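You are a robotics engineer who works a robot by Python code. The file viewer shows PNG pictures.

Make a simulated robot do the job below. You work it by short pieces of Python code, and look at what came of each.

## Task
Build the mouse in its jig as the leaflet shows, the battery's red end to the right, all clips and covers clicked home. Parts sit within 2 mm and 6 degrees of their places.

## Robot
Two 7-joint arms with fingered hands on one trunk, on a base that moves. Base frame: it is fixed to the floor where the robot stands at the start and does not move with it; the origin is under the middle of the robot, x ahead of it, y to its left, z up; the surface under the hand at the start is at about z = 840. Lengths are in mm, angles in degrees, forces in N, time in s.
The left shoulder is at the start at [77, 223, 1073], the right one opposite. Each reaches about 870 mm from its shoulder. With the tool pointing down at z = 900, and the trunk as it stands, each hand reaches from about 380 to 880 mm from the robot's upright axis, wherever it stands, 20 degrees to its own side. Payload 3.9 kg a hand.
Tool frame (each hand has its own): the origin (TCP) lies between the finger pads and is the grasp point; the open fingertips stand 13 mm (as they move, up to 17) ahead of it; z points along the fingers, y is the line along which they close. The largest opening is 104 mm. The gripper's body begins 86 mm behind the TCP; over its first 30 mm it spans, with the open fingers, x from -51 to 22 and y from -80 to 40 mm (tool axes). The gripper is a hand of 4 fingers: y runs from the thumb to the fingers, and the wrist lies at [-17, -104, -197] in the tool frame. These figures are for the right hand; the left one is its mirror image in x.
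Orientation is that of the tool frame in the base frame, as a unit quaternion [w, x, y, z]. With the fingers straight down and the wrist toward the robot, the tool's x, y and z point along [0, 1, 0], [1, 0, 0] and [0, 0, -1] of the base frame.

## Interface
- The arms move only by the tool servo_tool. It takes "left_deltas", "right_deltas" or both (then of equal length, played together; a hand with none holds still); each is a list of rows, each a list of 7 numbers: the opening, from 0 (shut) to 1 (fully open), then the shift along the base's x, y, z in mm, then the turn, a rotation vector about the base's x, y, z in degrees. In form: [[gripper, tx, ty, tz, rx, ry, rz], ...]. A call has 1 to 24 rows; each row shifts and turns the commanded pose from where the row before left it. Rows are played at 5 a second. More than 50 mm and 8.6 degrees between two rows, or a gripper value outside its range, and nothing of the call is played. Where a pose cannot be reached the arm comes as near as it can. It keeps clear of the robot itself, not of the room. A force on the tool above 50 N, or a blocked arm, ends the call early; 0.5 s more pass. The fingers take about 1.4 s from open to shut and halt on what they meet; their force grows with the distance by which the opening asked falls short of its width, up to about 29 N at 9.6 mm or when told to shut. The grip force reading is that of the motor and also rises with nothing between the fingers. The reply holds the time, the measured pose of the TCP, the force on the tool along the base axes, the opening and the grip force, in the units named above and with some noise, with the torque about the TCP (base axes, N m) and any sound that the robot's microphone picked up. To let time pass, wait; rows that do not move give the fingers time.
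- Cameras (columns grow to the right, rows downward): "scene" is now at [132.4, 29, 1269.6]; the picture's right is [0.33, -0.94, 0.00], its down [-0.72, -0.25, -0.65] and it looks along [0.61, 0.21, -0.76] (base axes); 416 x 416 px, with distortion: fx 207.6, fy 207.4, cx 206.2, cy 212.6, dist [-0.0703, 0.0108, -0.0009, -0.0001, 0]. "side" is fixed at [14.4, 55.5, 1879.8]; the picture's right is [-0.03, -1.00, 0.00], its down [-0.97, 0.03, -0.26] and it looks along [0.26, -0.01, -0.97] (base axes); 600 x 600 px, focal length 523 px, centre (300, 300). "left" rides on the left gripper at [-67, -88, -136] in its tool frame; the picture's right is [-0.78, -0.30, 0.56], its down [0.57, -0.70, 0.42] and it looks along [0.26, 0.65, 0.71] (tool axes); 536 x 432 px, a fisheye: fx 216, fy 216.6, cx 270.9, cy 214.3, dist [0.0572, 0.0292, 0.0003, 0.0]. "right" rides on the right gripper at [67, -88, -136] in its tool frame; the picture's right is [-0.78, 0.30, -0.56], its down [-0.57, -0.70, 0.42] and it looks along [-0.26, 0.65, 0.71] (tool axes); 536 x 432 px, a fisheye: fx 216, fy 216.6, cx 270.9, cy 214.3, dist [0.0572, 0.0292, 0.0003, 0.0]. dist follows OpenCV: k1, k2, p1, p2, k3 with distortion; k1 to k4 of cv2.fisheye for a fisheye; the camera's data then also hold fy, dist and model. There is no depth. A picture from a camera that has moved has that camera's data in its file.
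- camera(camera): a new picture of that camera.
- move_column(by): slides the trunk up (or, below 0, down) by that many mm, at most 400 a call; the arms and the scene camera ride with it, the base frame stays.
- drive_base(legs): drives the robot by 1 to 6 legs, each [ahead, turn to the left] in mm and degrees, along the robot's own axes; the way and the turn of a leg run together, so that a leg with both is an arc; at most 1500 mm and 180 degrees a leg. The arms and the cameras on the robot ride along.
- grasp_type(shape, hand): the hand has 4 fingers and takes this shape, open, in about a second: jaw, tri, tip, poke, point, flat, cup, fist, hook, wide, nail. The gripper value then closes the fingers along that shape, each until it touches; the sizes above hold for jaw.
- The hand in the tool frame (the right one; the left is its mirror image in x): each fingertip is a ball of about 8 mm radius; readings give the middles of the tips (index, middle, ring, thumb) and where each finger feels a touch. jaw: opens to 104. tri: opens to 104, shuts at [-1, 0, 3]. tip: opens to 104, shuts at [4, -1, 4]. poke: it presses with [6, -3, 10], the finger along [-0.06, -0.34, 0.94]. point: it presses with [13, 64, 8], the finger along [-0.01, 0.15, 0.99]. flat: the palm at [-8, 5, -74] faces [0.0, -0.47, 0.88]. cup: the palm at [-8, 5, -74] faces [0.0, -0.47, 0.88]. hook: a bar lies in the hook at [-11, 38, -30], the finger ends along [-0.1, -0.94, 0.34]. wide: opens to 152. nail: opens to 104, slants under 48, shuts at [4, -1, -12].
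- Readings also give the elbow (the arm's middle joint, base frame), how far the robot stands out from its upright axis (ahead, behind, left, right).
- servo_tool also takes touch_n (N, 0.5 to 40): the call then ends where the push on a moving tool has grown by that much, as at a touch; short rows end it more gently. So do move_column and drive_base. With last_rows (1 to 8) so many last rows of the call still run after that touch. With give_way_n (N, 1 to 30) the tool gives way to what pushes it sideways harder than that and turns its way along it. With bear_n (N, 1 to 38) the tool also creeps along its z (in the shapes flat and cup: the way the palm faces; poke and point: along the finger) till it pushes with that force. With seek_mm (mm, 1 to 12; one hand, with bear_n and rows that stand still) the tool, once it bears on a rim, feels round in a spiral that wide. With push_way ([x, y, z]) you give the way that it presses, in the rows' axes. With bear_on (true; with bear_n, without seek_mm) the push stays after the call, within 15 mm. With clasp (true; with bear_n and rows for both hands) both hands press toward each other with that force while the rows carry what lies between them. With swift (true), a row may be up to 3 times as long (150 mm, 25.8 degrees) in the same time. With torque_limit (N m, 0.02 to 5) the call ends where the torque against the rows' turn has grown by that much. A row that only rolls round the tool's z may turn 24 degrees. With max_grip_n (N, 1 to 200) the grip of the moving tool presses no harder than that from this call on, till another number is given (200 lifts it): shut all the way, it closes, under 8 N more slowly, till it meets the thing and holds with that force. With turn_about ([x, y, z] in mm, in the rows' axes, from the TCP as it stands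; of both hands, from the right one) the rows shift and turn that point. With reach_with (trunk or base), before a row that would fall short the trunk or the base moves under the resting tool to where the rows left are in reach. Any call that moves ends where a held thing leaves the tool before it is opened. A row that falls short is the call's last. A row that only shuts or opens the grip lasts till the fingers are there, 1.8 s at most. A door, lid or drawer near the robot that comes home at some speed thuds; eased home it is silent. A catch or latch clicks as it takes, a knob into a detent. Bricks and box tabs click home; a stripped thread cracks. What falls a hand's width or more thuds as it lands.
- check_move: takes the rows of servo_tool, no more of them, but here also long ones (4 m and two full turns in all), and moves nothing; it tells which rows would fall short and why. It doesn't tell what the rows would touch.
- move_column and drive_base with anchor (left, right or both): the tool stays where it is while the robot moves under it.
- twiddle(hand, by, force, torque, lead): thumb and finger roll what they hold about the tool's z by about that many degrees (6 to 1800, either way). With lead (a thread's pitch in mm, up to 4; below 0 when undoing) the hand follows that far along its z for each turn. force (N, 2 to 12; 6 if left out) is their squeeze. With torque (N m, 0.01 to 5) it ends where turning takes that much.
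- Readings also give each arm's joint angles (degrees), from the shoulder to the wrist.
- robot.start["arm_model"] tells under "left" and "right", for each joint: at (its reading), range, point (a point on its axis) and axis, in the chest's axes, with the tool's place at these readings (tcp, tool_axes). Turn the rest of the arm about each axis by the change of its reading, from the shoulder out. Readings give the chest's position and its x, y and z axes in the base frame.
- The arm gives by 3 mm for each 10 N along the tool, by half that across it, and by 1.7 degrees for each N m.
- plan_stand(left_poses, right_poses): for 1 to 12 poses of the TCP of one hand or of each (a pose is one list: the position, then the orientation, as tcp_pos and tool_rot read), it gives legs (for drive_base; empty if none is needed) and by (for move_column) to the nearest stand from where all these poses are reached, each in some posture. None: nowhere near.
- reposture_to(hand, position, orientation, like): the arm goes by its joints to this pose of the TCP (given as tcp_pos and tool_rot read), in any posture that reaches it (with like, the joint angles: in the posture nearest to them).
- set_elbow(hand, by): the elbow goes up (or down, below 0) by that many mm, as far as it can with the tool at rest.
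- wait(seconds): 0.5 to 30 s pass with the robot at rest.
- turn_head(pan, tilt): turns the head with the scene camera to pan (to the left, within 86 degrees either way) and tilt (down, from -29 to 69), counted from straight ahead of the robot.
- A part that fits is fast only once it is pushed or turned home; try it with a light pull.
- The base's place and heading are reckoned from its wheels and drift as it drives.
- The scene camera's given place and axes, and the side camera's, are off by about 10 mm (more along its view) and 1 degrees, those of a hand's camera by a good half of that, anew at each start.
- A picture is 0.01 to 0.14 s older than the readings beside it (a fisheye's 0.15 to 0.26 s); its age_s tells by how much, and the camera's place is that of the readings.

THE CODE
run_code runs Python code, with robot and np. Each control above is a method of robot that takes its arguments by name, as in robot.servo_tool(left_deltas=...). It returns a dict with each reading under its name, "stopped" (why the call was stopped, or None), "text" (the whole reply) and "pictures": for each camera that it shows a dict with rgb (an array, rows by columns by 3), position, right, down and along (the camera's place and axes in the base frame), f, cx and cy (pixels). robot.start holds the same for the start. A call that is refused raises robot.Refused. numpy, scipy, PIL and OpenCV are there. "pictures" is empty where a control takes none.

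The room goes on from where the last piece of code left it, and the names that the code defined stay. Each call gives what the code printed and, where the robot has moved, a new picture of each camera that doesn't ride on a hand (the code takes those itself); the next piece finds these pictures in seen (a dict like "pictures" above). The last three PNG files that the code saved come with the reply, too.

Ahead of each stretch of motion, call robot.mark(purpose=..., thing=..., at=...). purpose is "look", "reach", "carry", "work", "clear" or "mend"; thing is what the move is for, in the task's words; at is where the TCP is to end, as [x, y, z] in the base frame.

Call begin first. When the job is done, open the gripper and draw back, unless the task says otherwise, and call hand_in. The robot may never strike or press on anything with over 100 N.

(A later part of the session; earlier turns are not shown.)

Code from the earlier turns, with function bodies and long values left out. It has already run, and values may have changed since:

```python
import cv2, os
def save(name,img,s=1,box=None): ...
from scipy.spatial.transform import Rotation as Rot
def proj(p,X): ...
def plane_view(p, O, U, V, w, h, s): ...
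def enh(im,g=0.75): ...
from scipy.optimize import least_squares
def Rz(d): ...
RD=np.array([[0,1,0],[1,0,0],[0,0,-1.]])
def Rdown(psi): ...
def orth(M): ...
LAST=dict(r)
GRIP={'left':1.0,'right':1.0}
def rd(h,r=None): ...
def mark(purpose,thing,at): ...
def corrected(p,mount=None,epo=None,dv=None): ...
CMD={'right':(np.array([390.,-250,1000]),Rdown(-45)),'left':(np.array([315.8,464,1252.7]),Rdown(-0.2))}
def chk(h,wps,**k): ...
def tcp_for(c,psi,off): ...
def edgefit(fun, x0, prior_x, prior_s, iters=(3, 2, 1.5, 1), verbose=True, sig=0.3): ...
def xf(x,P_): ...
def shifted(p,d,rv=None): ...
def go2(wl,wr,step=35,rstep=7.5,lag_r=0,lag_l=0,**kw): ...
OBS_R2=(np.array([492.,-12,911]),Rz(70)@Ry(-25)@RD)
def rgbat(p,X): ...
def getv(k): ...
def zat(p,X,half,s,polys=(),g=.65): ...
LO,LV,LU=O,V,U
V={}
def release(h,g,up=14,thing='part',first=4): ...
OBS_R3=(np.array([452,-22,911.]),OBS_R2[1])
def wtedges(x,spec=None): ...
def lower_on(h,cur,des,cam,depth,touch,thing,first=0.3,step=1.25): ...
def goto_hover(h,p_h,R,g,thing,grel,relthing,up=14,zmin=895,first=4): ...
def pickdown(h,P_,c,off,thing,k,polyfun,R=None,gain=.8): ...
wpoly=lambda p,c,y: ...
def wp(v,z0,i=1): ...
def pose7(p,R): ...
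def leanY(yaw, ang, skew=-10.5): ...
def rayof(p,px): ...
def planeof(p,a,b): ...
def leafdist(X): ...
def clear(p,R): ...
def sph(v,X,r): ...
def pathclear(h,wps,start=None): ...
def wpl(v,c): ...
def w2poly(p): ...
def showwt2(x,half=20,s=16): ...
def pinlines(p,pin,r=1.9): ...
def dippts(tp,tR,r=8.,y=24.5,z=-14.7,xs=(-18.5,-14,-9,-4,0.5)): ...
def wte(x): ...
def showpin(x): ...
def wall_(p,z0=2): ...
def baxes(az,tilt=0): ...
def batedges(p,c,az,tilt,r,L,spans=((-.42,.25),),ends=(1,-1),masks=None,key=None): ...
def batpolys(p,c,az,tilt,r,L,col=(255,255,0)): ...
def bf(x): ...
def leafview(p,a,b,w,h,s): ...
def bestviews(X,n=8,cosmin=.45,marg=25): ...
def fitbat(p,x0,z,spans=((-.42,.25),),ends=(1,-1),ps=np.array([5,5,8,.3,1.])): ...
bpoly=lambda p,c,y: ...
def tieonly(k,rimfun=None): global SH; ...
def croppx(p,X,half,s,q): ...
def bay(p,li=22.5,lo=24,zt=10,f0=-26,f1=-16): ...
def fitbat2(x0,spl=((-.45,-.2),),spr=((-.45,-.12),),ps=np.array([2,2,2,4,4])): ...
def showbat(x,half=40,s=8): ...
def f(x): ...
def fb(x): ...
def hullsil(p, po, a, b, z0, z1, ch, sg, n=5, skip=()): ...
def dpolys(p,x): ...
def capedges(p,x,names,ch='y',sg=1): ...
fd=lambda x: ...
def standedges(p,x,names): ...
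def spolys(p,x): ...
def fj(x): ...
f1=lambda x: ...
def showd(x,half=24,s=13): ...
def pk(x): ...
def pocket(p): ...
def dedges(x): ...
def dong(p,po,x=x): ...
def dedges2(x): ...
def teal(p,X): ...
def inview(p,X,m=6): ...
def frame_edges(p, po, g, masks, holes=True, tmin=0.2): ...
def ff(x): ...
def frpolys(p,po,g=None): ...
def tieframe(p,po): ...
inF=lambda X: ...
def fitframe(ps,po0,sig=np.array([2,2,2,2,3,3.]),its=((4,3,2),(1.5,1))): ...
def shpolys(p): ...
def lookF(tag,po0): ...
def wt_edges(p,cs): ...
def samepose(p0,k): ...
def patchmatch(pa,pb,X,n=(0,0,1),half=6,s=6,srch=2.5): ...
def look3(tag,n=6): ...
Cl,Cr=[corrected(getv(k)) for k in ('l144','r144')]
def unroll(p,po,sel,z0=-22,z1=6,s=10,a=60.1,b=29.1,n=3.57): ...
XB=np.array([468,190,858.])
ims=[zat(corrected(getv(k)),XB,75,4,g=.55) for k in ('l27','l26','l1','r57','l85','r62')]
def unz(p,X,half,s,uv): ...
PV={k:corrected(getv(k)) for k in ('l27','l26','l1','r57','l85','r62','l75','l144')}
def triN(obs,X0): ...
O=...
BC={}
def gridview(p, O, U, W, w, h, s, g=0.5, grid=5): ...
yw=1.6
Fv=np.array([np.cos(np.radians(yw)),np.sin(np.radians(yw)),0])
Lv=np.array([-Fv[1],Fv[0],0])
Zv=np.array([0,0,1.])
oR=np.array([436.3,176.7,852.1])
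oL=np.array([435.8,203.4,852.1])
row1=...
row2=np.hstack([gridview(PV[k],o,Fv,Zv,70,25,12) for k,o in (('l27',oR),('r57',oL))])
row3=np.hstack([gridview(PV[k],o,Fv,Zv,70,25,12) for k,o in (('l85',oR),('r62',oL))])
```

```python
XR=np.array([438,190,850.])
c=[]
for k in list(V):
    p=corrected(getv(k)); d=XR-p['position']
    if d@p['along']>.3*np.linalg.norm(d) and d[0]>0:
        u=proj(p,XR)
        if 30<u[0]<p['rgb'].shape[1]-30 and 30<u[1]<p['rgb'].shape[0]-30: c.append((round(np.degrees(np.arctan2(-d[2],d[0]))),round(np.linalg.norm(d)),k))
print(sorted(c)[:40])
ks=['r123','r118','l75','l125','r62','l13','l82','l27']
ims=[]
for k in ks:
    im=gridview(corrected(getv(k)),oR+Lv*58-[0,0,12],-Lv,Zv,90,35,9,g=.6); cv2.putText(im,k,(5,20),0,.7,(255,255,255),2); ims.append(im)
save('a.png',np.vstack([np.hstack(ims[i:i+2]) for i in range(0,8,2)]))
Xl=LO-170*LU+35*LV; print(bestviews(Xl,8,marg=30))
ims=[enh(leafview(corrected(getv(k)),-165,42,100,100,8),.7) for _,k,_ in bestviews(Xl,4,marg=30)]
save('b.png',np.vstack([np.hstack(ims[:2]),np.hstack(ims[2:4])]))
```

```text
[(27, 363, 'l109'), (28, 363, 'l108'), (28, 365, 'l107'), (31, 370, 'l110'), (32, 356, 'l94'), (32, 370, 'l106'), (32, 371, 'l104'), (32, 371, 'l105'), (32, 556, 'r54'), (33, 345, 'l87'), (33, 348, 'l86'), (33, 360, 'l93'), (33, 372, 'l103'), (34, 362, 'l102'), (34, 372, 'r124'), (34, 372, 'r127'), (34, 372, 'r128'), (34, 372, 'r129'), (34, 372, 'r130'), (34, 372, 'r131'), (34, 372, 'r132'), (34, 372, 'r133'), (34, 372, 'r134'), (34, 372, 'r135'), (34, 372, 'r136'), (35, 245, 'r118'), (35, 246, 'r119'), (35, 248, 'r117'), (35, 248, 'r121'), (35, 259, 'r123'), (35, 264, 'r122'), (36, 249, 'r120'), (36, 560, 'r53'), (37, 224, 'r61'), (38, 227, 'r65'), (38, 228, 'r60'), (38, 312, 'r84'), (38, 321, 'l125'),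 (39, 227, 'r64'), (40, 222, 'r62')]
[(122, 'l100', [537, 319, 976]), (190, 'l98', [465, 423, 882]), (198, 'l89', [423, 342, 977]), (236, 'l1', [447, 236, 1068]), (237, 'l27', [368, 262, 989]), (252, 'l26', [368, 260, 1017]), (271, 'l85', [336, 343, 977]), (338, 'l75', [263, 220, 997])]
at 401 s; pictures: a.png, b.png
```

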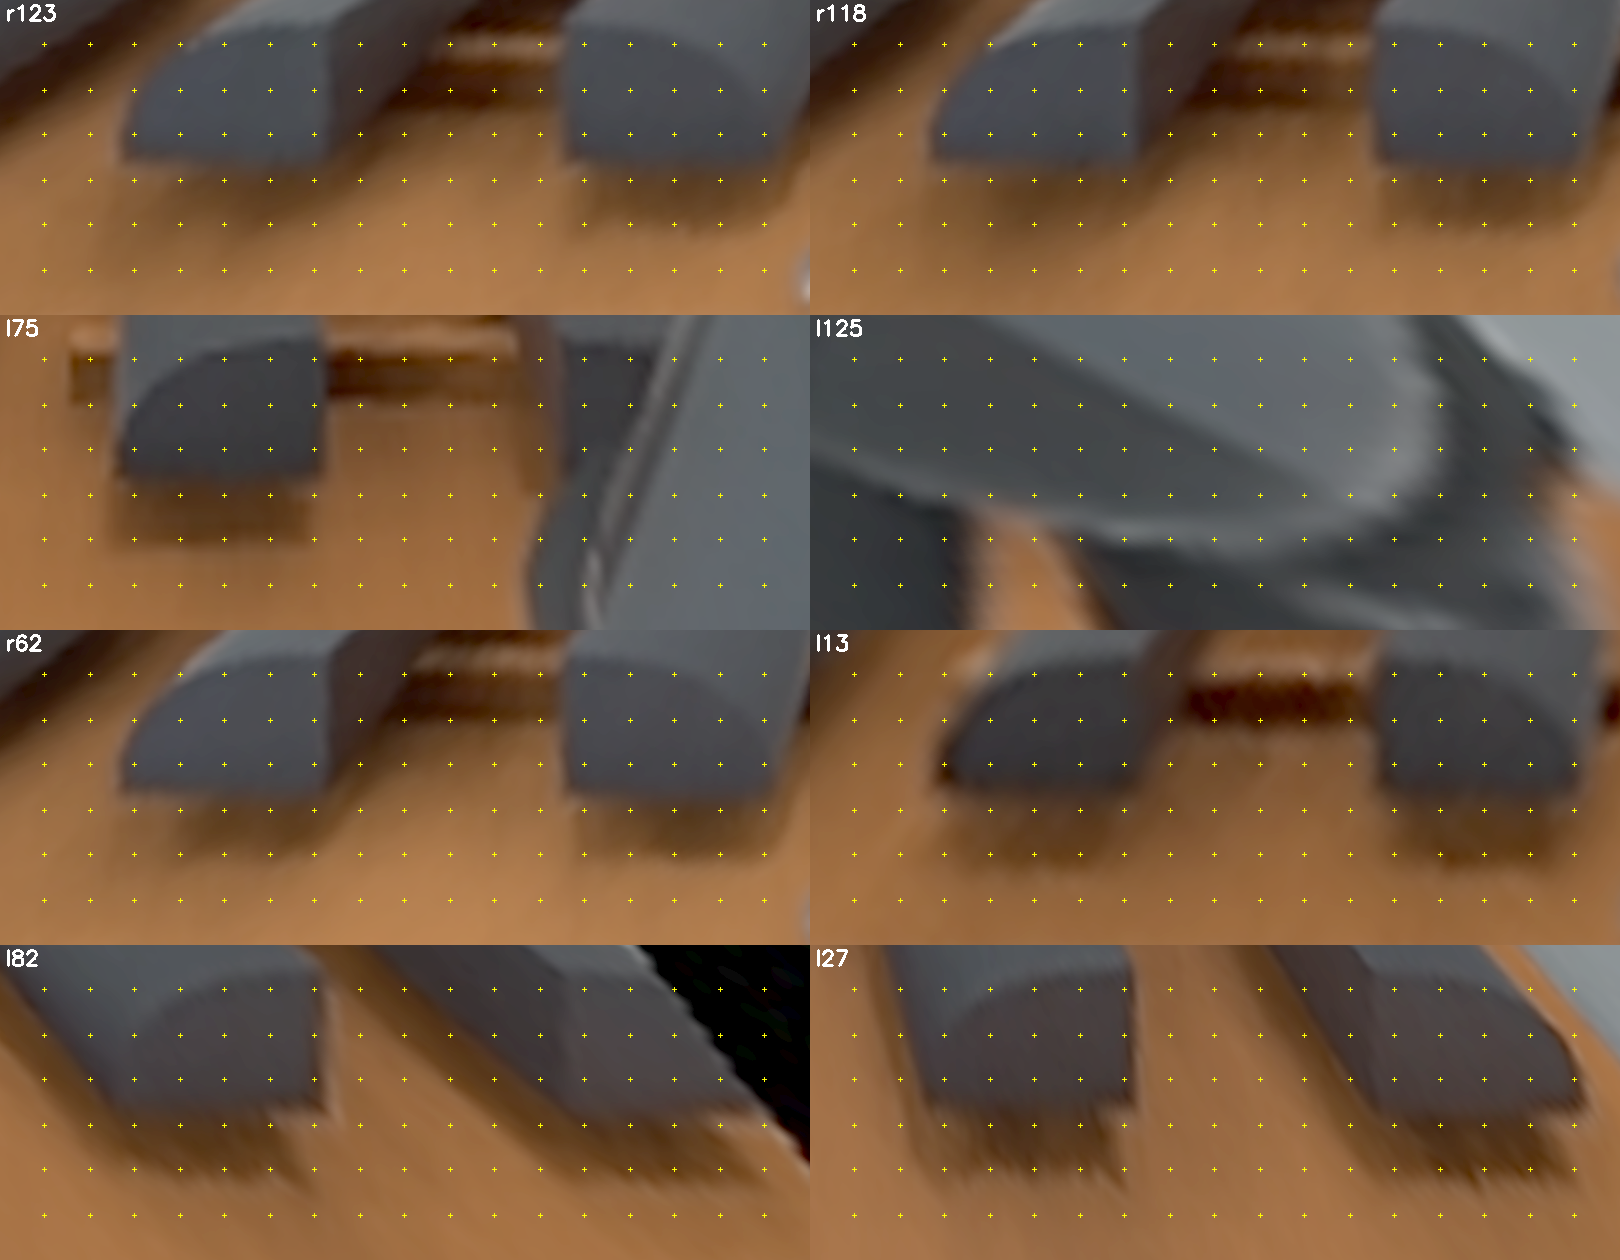

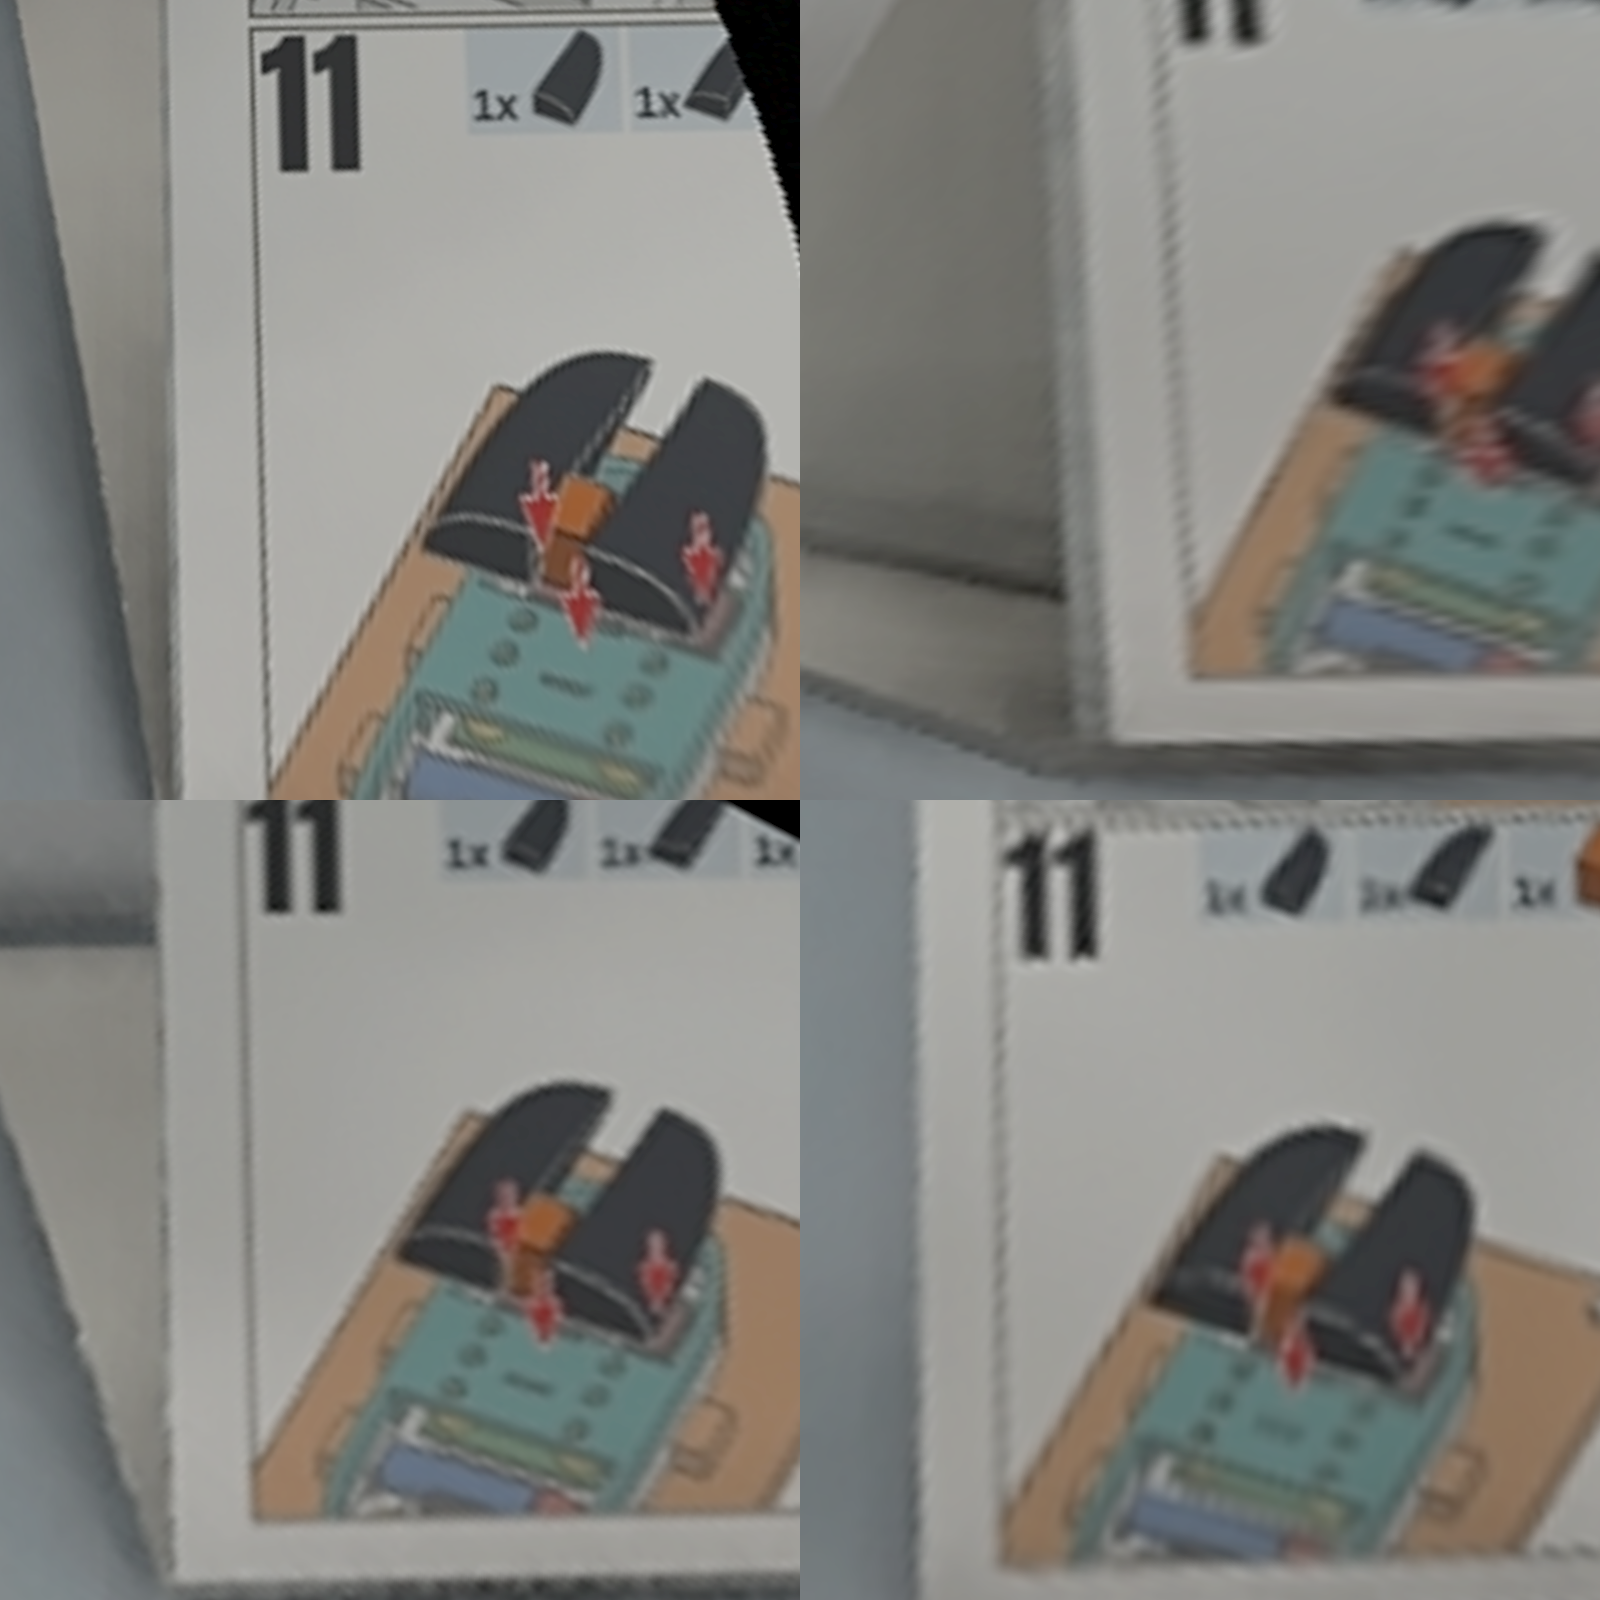

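```python
XA=np.array([465,225,853.])
ks=['l109','l107','l98','l99','l97','l100','r139','r138']
ims=[]
for k in ks:
    if k not in V: ims.append(np.zeros((600,600,3),np.uint8)); continue
    p=corrected(getv(k)); d=np.linalg.norm(XA-p['position']); half=int(np.clip(100*216/d,30,150)); im=cv2.resize(zat(p,XA,half,8,g=.55),(600,600),interpolation=cv2.INTER_AREA); cv2.putText(im,k+str(np.round(p['position'])),(5,20),0,.7,(255,255,255),2); ims.append(im)
save('a.png',np.vstack([np.hstack(ims[:3]),np.hstack(ims[3:6])])); save('b.png',np.hstack(ims[6:]))
```

```text
at 401 s; pictures: a.png, b.png
```

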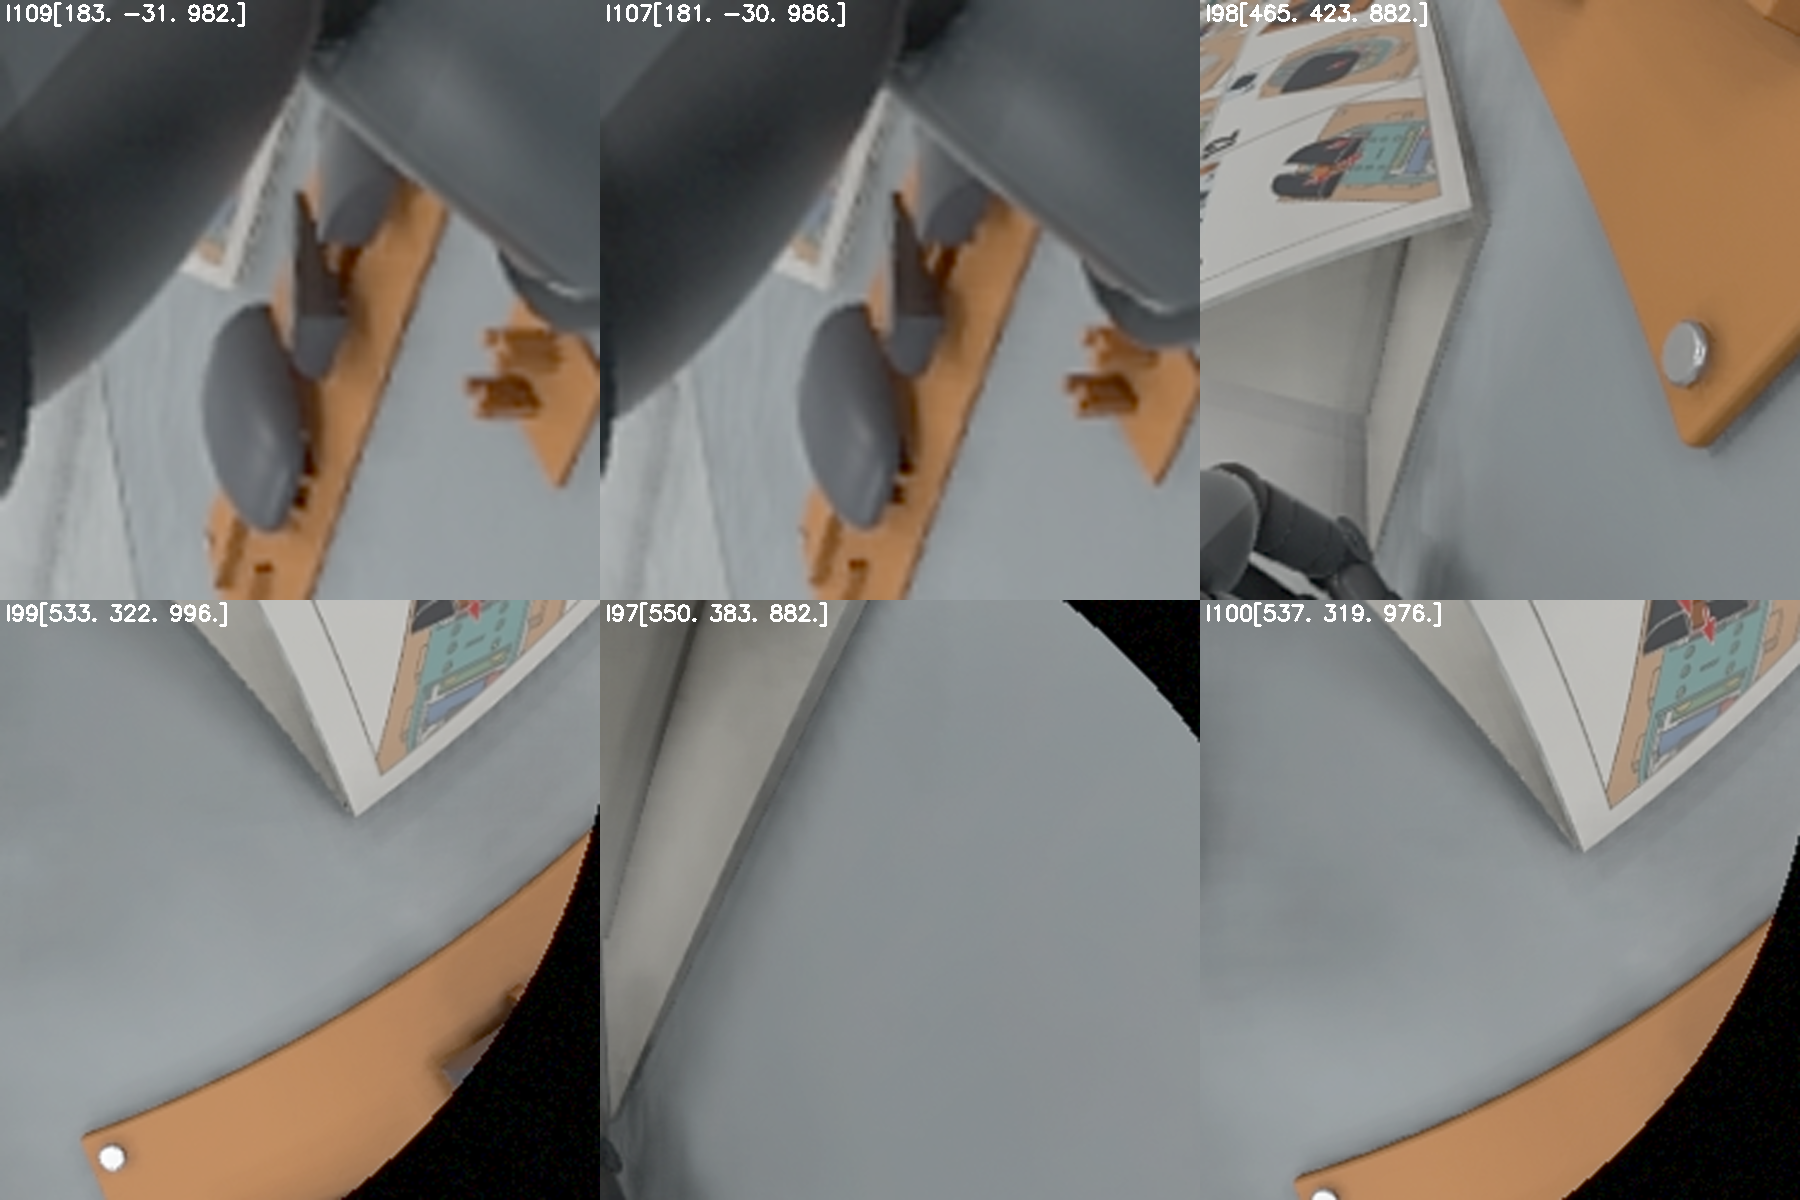

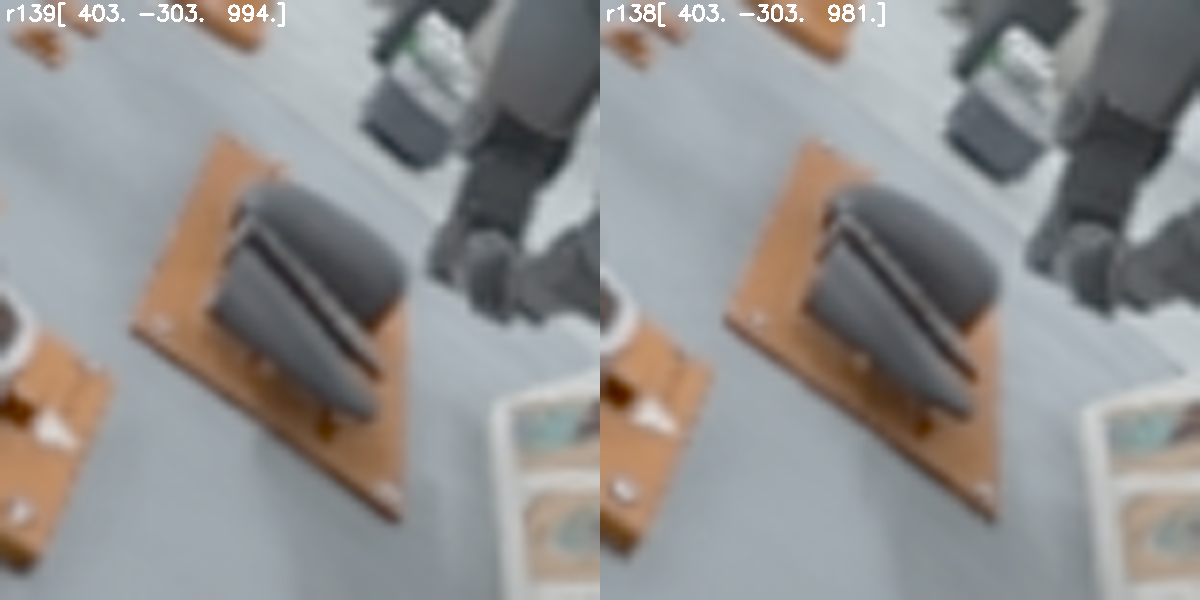

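```python
from scipy.spatial import ConvexHull
# button in the shell's axes (origin: frame top centre); g: f0,l0,a,b,n,H0,H1,H2,H3,p
BG=np.array([1.3,5.7,60.1,29.05,3.57,15.,10.2,4.3,2.7,2.6])
_U=np.r_[np.linspace(0,.8,17),1-np.linspace(.42,0,16)**2][:,None]; _T=np.linspace(0,1,19)[None,:]
def btnmesh(g,s):
    f0,l0,a,b,n=g[:5]; fe=a*(1-(l0/b)**n)**(1/n); f=f0+(fe-f0)*_U; w=np.maximum(b*np.maximum(1-np.abs(f/a)**n,1e-9)**(1/n),l0+1e-6)
    H=np.interp(f,[1,23,47,58],g[5:9]); t0=np.arccos(np.clip((l0/w)**(g[9]/2),0,1)); t=t0*_T
    l=w*np.cos(t)**(2/g[9]); z=H*np.sin(t)**(2/g[9])
    top=np.stack([f+0*l,s*l,z],-1).reshape(-1,3)
    return np.r_[top,np.c_[f[:,0],np.full(len(f),s*l0),0*f[:,0]]]
def isbtn(c): return (c.mean(1)<125)&(np.abs(c[:,0]-c[:,2])<22)&((c[:,1]+c[:,2])/2-c[:,0]<16)
def capsdist(p,X,caps):
    # least distance of the sight lines (up to X) from the capsules' skins
    out=np.full(len(X),1e9); c=p['position']; D=X-c; L=np.linalg.norm(D,axis=1); D=D/L[:,None]
    for a,b,r in caps:
        for t in np.linspace(0,1,8):
            q=a+(b-a)*t-c; s=np.clip(D@q,0,L+25); out=np.minimum(out,np.linalg.norm(q-D*s[:,None],axis=1)-r)
    return out
def siledges(p,po,M,masks,caps=(),step=1.6,inside=isbtn,sel=None):
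    X=xf(po,M)
    if 'ij' not in masks:
        c=p['position']; w=X.mean(0)-c; w/=np.linalg.norm(w); e1=np.cross(w,[.3,.2,1.]); e1/=np.linalg.norm(e1); e2=np.cross(w,e1); D=X-c; uv=np.c_[D@e1,D@e2]/(D@w)[:,None]*np.linalg.norm(X.mean(0)-c)
        hv=ConvexHull(uv).vertices; hv=np.r_[hv,hv[0]]; L=np.r_[0,np.cumsum(np.linalg.norm(np.diff(uv[hv],axis=0),axis=1))]
        ss=np.arange(step/2,L[-1],step); at=lambda s:np.c_[np.interp(s%L[-1],L,uv[hv,0]),np.interp(s%L[-1],L,uv[hv,1])]
        k=np.searchsorted(L,ss)-1; al=(ss-L[k])/(L[k+1]-L[k]); t1=at(ss+1.5)-at(ss); t2=at(ss)-at(ss-1.5); nn=lambda v:v/np.linalg.norm(v,axis=1,keepdims=True)
        straight=(nn(t1)*nn(t2)).sum(1)>.93; tg=nn(t1+t2); T=tg[:,:1]*e1+tg[:,1:]*e2; N=tg[:,1:]*e1-tg[:,:1]*e2
        Q=X[hv[k]]*(1-al[:,None])+X[hv[k+1]]*al[:,None]; px=np.linalg.norm(Q-c,axis=1,keepdims=True)/216
        ci,co=rgbat(p,Q-N*px*2.2),rgbat(p,Q+N*px*2.5); ok=straight&inview(p,Q)&inside(ci)&(capsdist(p,Q,caps)>0)
        if sel is not None: ok&=sel(M[hv[k]]*(1-al[:,None])+M[hv[k+1]]*al[:,None])
        o_=ok&((co[:,0]-co[:,2])-(ci[:,0]-ci[:,2])>25); t_=ok&~o_&(((co[:,1]+co[:,2])/2-co[:,0])-((ci[:,1]+ci[:,2])/2-ci[:,0])>10); y_=ok&~o_&~t_&(co.mean(1)-ci.mean(1)>22)
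        masks['ij']=(hv[k],hv[k+1],al[:,None],N,T); masks['m']=(('o',o_),('t',t_),('y',y_))
    i,j,al,N,T=masks['ij']; Q=X[i]*(1-al)+X[j]*al
    return [(p,Q[m],(Q+N)[m],(Q+T)[m],ch,1) for ch,m in masks['m'] if m.sum()>2]
def btnpolys(p,po,s,g=None):
    g=BG if g is None else g; M=btnmesh(g,s); n=_U.size; top=M[:n*19].reshape(n,19,3); bot=M[n*19:]
    return [(proj(p,xf(po,w)),c) for w,c in ((np.r_[top[:,0],bot[::-1],top[:1,0]],(255,255,0)),(np.r_[top[0],bot[:1]],(255,0,0)),(top[:,-1],(255,0,0)))]
def po_from_corner(o,yaw,s): return np.r_[o-Rz(yaw)@np.array([BG[0],s*BG[1],0]),yaw,0,0]
pL0,pR0=po_from_corner(oL,1.6,1),po_from_corner(oR,1.6,-1)
ks=['l27','l26','l1','r57','l85','r62','l144','l82','r118']; ps=[corrected(getv(k)) for k in ks]
x0=np.r_[pL0,pR0,BG,np.zeros(3*len(ks))]; sg=np.r_[[1.5,1.5,1,1.5,.7,.2]*2,[1,1,.01,.01,.01,1,1,1,1,.5],[.8]*(3*len(ks))]; x=x0.copy()
for its in ((3,2),(1.5,1)):
    ms=[[{},{}] for k in ks]
    def fun(x):
        Ms=[btnmesh(x[12:22],s) for s in (1,-1)]; out=[]
        for i,p in enumerate(ps):
            q=shifted(p,x[22+3*i:25+3*i])
            for j in (0,1): out+=siledges(q,x[6*j:6*j+6],Ms[j],ms[i][j],step=2.5)
        return out
    x=edgefit(fun,x,x0,sg,iters=its,verbose=False)
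print(np.round(x[:12],2),np.round(x[12:22],2),np.round(x[22:].reshape(-1,3),1),sep='\n')
ims=[]
for i in (0,2,3,4,5,6):
    q=shifted(ps[i],x[22+3*i:25+3*i]); ims.append(zat(q,XB,60,5,btnpolys(q,x[:6],1,x[12:22])+btnpolys(q,x[6:12],-1,x[12:22]),g=.55))
save('a.png',np.vstack([np.hstack(ims[:3]),np.hstack(ims[3:])]))
```

```text
[435.48 197.59 851.5    1.6   -0.43   0.05 435.86 183.13 851.38   0.83  -0.61  -0.13]
[ 0.26  5.75 60.1  29.05  3.57 15.88 11.39  6.35  3.49  2.9 ]
[[-0.2  0.   0.1]
 [-0.2 -0.   0. ]
 [-0.2  0.1 -0.2]
 [-0.1  0.  -0.1]
 [ 0.5 -0.8  1. ]
 [ 0.   0.2 -0.1]
 [-0.   0.2 -0.2]
 [-0.2  0.1  0.4]
 [-0.1  0.  -0.1]]
at 401 s; pictures: a.png
```

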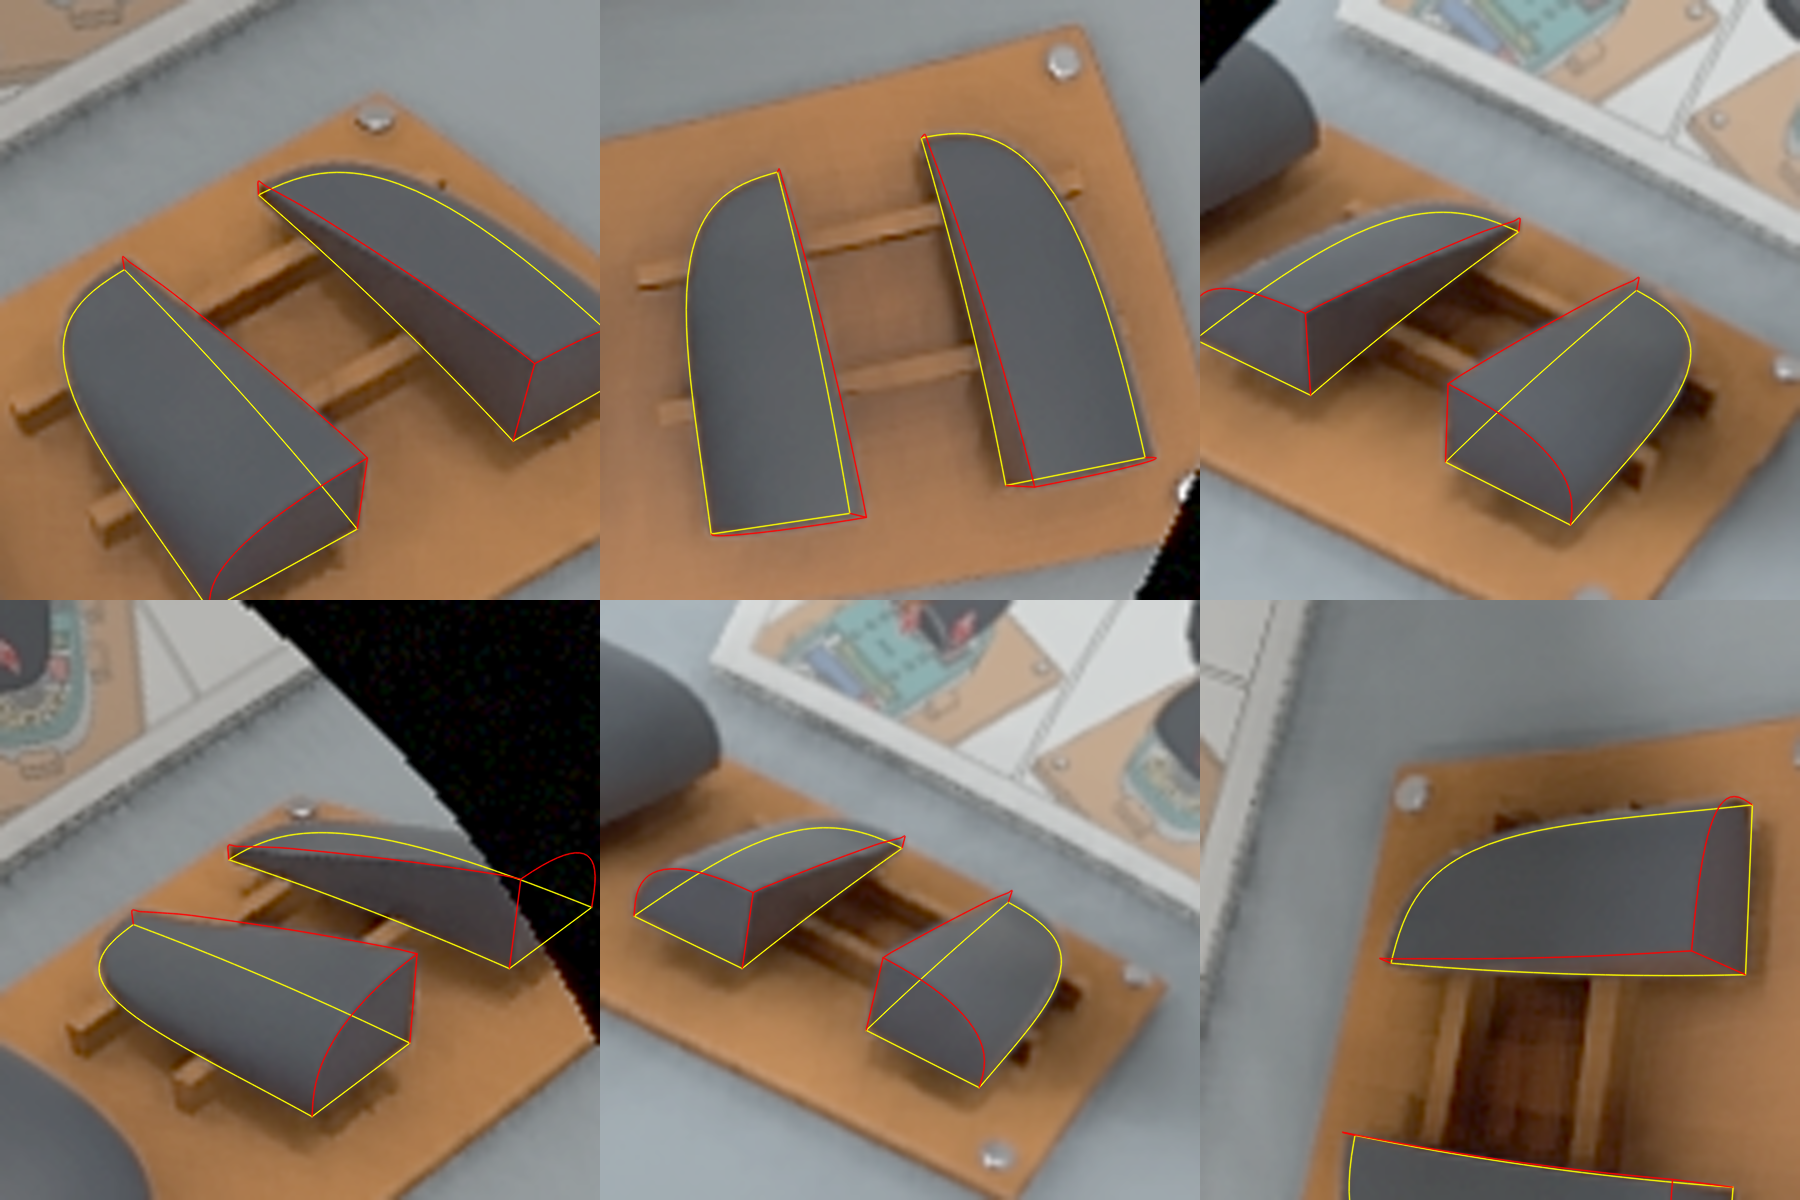

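```python
BSEL=lambda q:~((np.abs(q[:,1])<16)&(q[:,2]>1)&(q[:,0]>26)&(q[:,0]<56))
x0=np.r_[x[:12],[.4,5.8,60.1,29.05,3.57,15.5,11,4.8,3,2.9],np.zeros(3*len(ks))]; sg=np.r_[[1.5,1.5,1,1.5,.4,.1]*2,[1,1,.01,.01,.01,1,1,.2,.4,.5],[.8]*(3*len(ks))]; x=np.r_[x0[:22],x[22:]]
for its in ((2,1.5),(1.5,1)):
    ms=[[{},{}] for k in ks]
    def fun(x):
        Ms=[btnmesh(x[12:22],s) for s in (1,-1)]; out=[]
        for i,p in enumerate(ps):
            q=shifted(p,x[22+3*i:25+3*i])
            for j in (0,1): out+=siledges(q,x[6*j:6*j+6],Ms[j],ms[i][j],step=2.5,sel=BSEL)
        return out
    x=edgefit(fun,x,x0,sg,iters=its,verbose=False)
print(np.round(x[:12],2),np.round(x[12:22],2),sep='\n')
BG=x[12:22].copy(); BPO={1:x[:6].copy(),-1:x[6:12].copy()}; BM={s:btnmesh(BG,s) for s in (1,-1)}
print(OBS_R3,OBS_R2); print(LAST['left_joint angles'],LAST['left_fingertips'])
```

```text
[435.8  197.79 851.24   1.36  -0.82   0.05 436.2  182.99 851.09   1.06  -1.    -0.17]
[ 0.03  5.61 60.1  29.05  3.57 15.63 11.32  5.29  2.9   2.88]
(array([452., -22., 911.]), array([[-0.93969262,  0.30997552,  0.14454396],
       [ 0.34202014,  0.85165074,  0.39713126],
       [ 0.        ,  0.42261826, -0.90630779]])) (array([492., -12., 911.]), array([[-0.93969262,  0.30997552,  0.14454396],
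       [ 0.34202014,  0.85165074,  0.39713126],
       [ 0.        ,  0.42261826, -0.90630779]]))
[68.8, 47.5, -86.1, 81.9, -26.3, 19.3, 101.3] [[-8.4, 13.0, -11.4], [10.9, -2.8, -46.3], [29.8, -7.1, -53.9], [-1.0, -15.5, -13.8]]
at 401 s; pictures: none, as the robot has not moved
```

```python
h='right'; c=rd('right')[0].copy(); CMD['right']=(c,CMD['right'][1])
RB=Rdown(7); hov=tcp_for(xf(BPO[1],np.array([30,12.,0])),RB,(-5,-1,0)); hov[2]=893; print(hov)
wl=[(np.array([470,130,915.]),orth(Rz(-45)@Rot.from_euler('y',-15,degrees=True).as_matrix()@RD),.3),(hov+[0,-10,14],Rdown(-3),.55),(hov,RB,.6,10)]
print(pathclear('left',wl)); print(chk('left',wl))
wr=[(c+[0,0,1],None,.68,1),(c+[0,0,30],None,.68,15),(np.array([400,0,912.]),orth(CMD['right'][1]+OBS_R3[1]),.4),(OBS_R3[0],OBS_R3[1],.15)]
GRIP['right']=.55
print(chk('right',wr)); GRIP['right']=0
```

```text
[465.88523402 215.58142356 893.        ]
[([489, 92, 912], (75, 5, 217, 6, np.float64(58.9), 10)), ([484, 102, 912], (81, 5, 222, 6, np.float64(61.7), 10)), ([478, 114, 914], (87, 5, 228, 6, np.float64(64.5), 10)), ([473, 124, 914], (93, 5, 233, 6, np.float64(67.3), 10)), ([470, 136, 914], (96, 5, 236, 6, np.float64(68.8), 10)), ([469, 149, 913], (97, 5, 236, 6, np.float64(69.3), 10)), ([468, 161, 912], (94, 1, 237, 6, np.float64(69.7), 10)), ([468, 174, 910], (89, 2, 238, 6, np.float64(70.1), 10)), ([467, 187, 909], (84, 2, 236, 2, np.float64(70.5), 10)), ([466, 199, 908], (79, 2, 233, 2, np.float64(70.9), 10)), ([466, 208, 904], (75, 2, 231, 2, np.float64(66.5), 0)), ([466, 213, 896], (71, 2, 230, 2, np.float64(59.5), 0)), ([466, 216, 893], (69, 2, 230, 2, np.float64(56.0), 0))]
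13 rows: every row is in reach
True
8 rows: every row is in reach
True
at 401 s; pictures: scene, side
```

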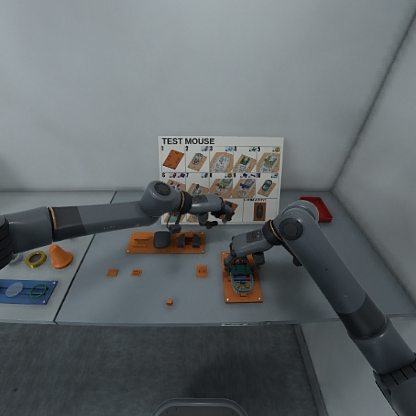

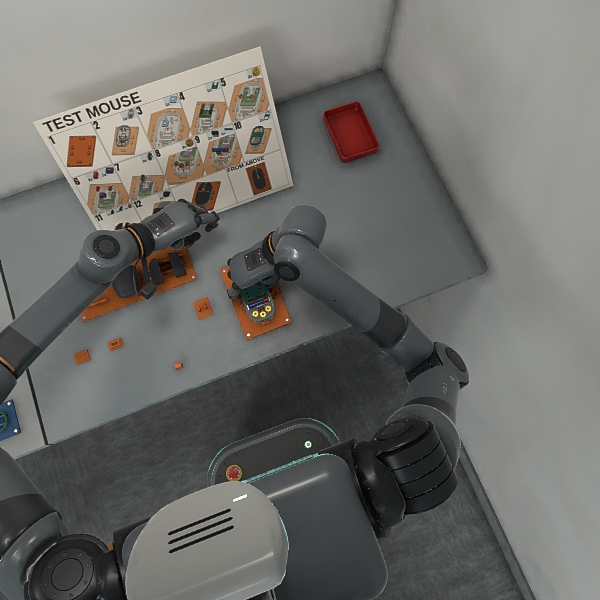

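```python
c=release('right',.65,up=30,thing='teal frame',first=6)
wr=[(np.array([405,0,915.]),orth(CMD['right'][1]+OBS_R3[1]),.4),(OBS_R3[0],OBS_R3[1],.15)]
mark('reach','left button',hov)
r=go2(wl+[(hov,None,None)]*2,wr,lag_r=1)
print(r['left_fingertips'],r['left_width'])
Cl,Cr=look3('145')
save('a.png',zat(Cl,XB+[0,20,10],130,4,btnpolys(Cl,BPO[1],1))); save('b.png',enh(Cr['rgb'],.7),2)
```

```text
right t=403.1 p=[354.8  34.8 893.8] cam-p=[352.9  36.  894.2] yaw 83.7 tilt [0.45 1.1 ] F=[-0.2 -0.9 -0.2] M=[-0.04  0.01  0.02] w=69.3 gf=0.0 q [ 18  34 -16 122  71 -92 -35] elb [  71 -223  945] chest z 1165.6
  >> right joints allow a turn about the tool's z of: [130.0, -170.0]
left t=406.3 p=[464.1 219.2 892.9] cam-p=[463.8 218.  894.9] yaw 6.8 tilt [-0.04  0.03] F=[ 0.7 -0.5  1. ] M=[-0.03 -0.01  0.  ] w=62.5 gf=0.1 q [ 118   44 -136  116   51  -43  124] elb [ 218  437 1329] chest z 1167.0
right t=406.3 p=[452.  -23.2 905.9] cam-p=[451.5 -25.  907.3] yaw 69.8 tilt [ 8.78 23.43] F=[-0.  -0.7  0.3] M=[-0.04 -0.02  0.04] w=15.1 gf=0.0 q [ 17  29   1 104  82 -79 -49] elb [  68 -215  936] chest z 1167.0
  >> left_mean force: [-0.07, 0.29, 0.03]
  >> right_mean force: [-0.48, 0.32, 0.04]
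  >> left joints allow a turn about the tool's z of: [360.0, -130.0]
  >> right joints allow a turn about the tool's z of: [150.0, -150.0]
[[-9.9, 37.4, -2.2], [10.9, -2.8, -46.3], [29.8, -7.1, -53.9], [0.2, -39.5, -3.9]] 62.5
l145 dv [ 1.11 -0.14 -0.6  -0.1   0.04  0.08] 44 ['sFL', 'sFR', 'tFR', 'tNR']
r145 dv [ 0.07  1.44 -0.01 -0.07  0.1   0.  ] 24 ['sFR', 'sNR', 'tNR']
at 406 s; pictures: scene, side, a.png, b.png
```

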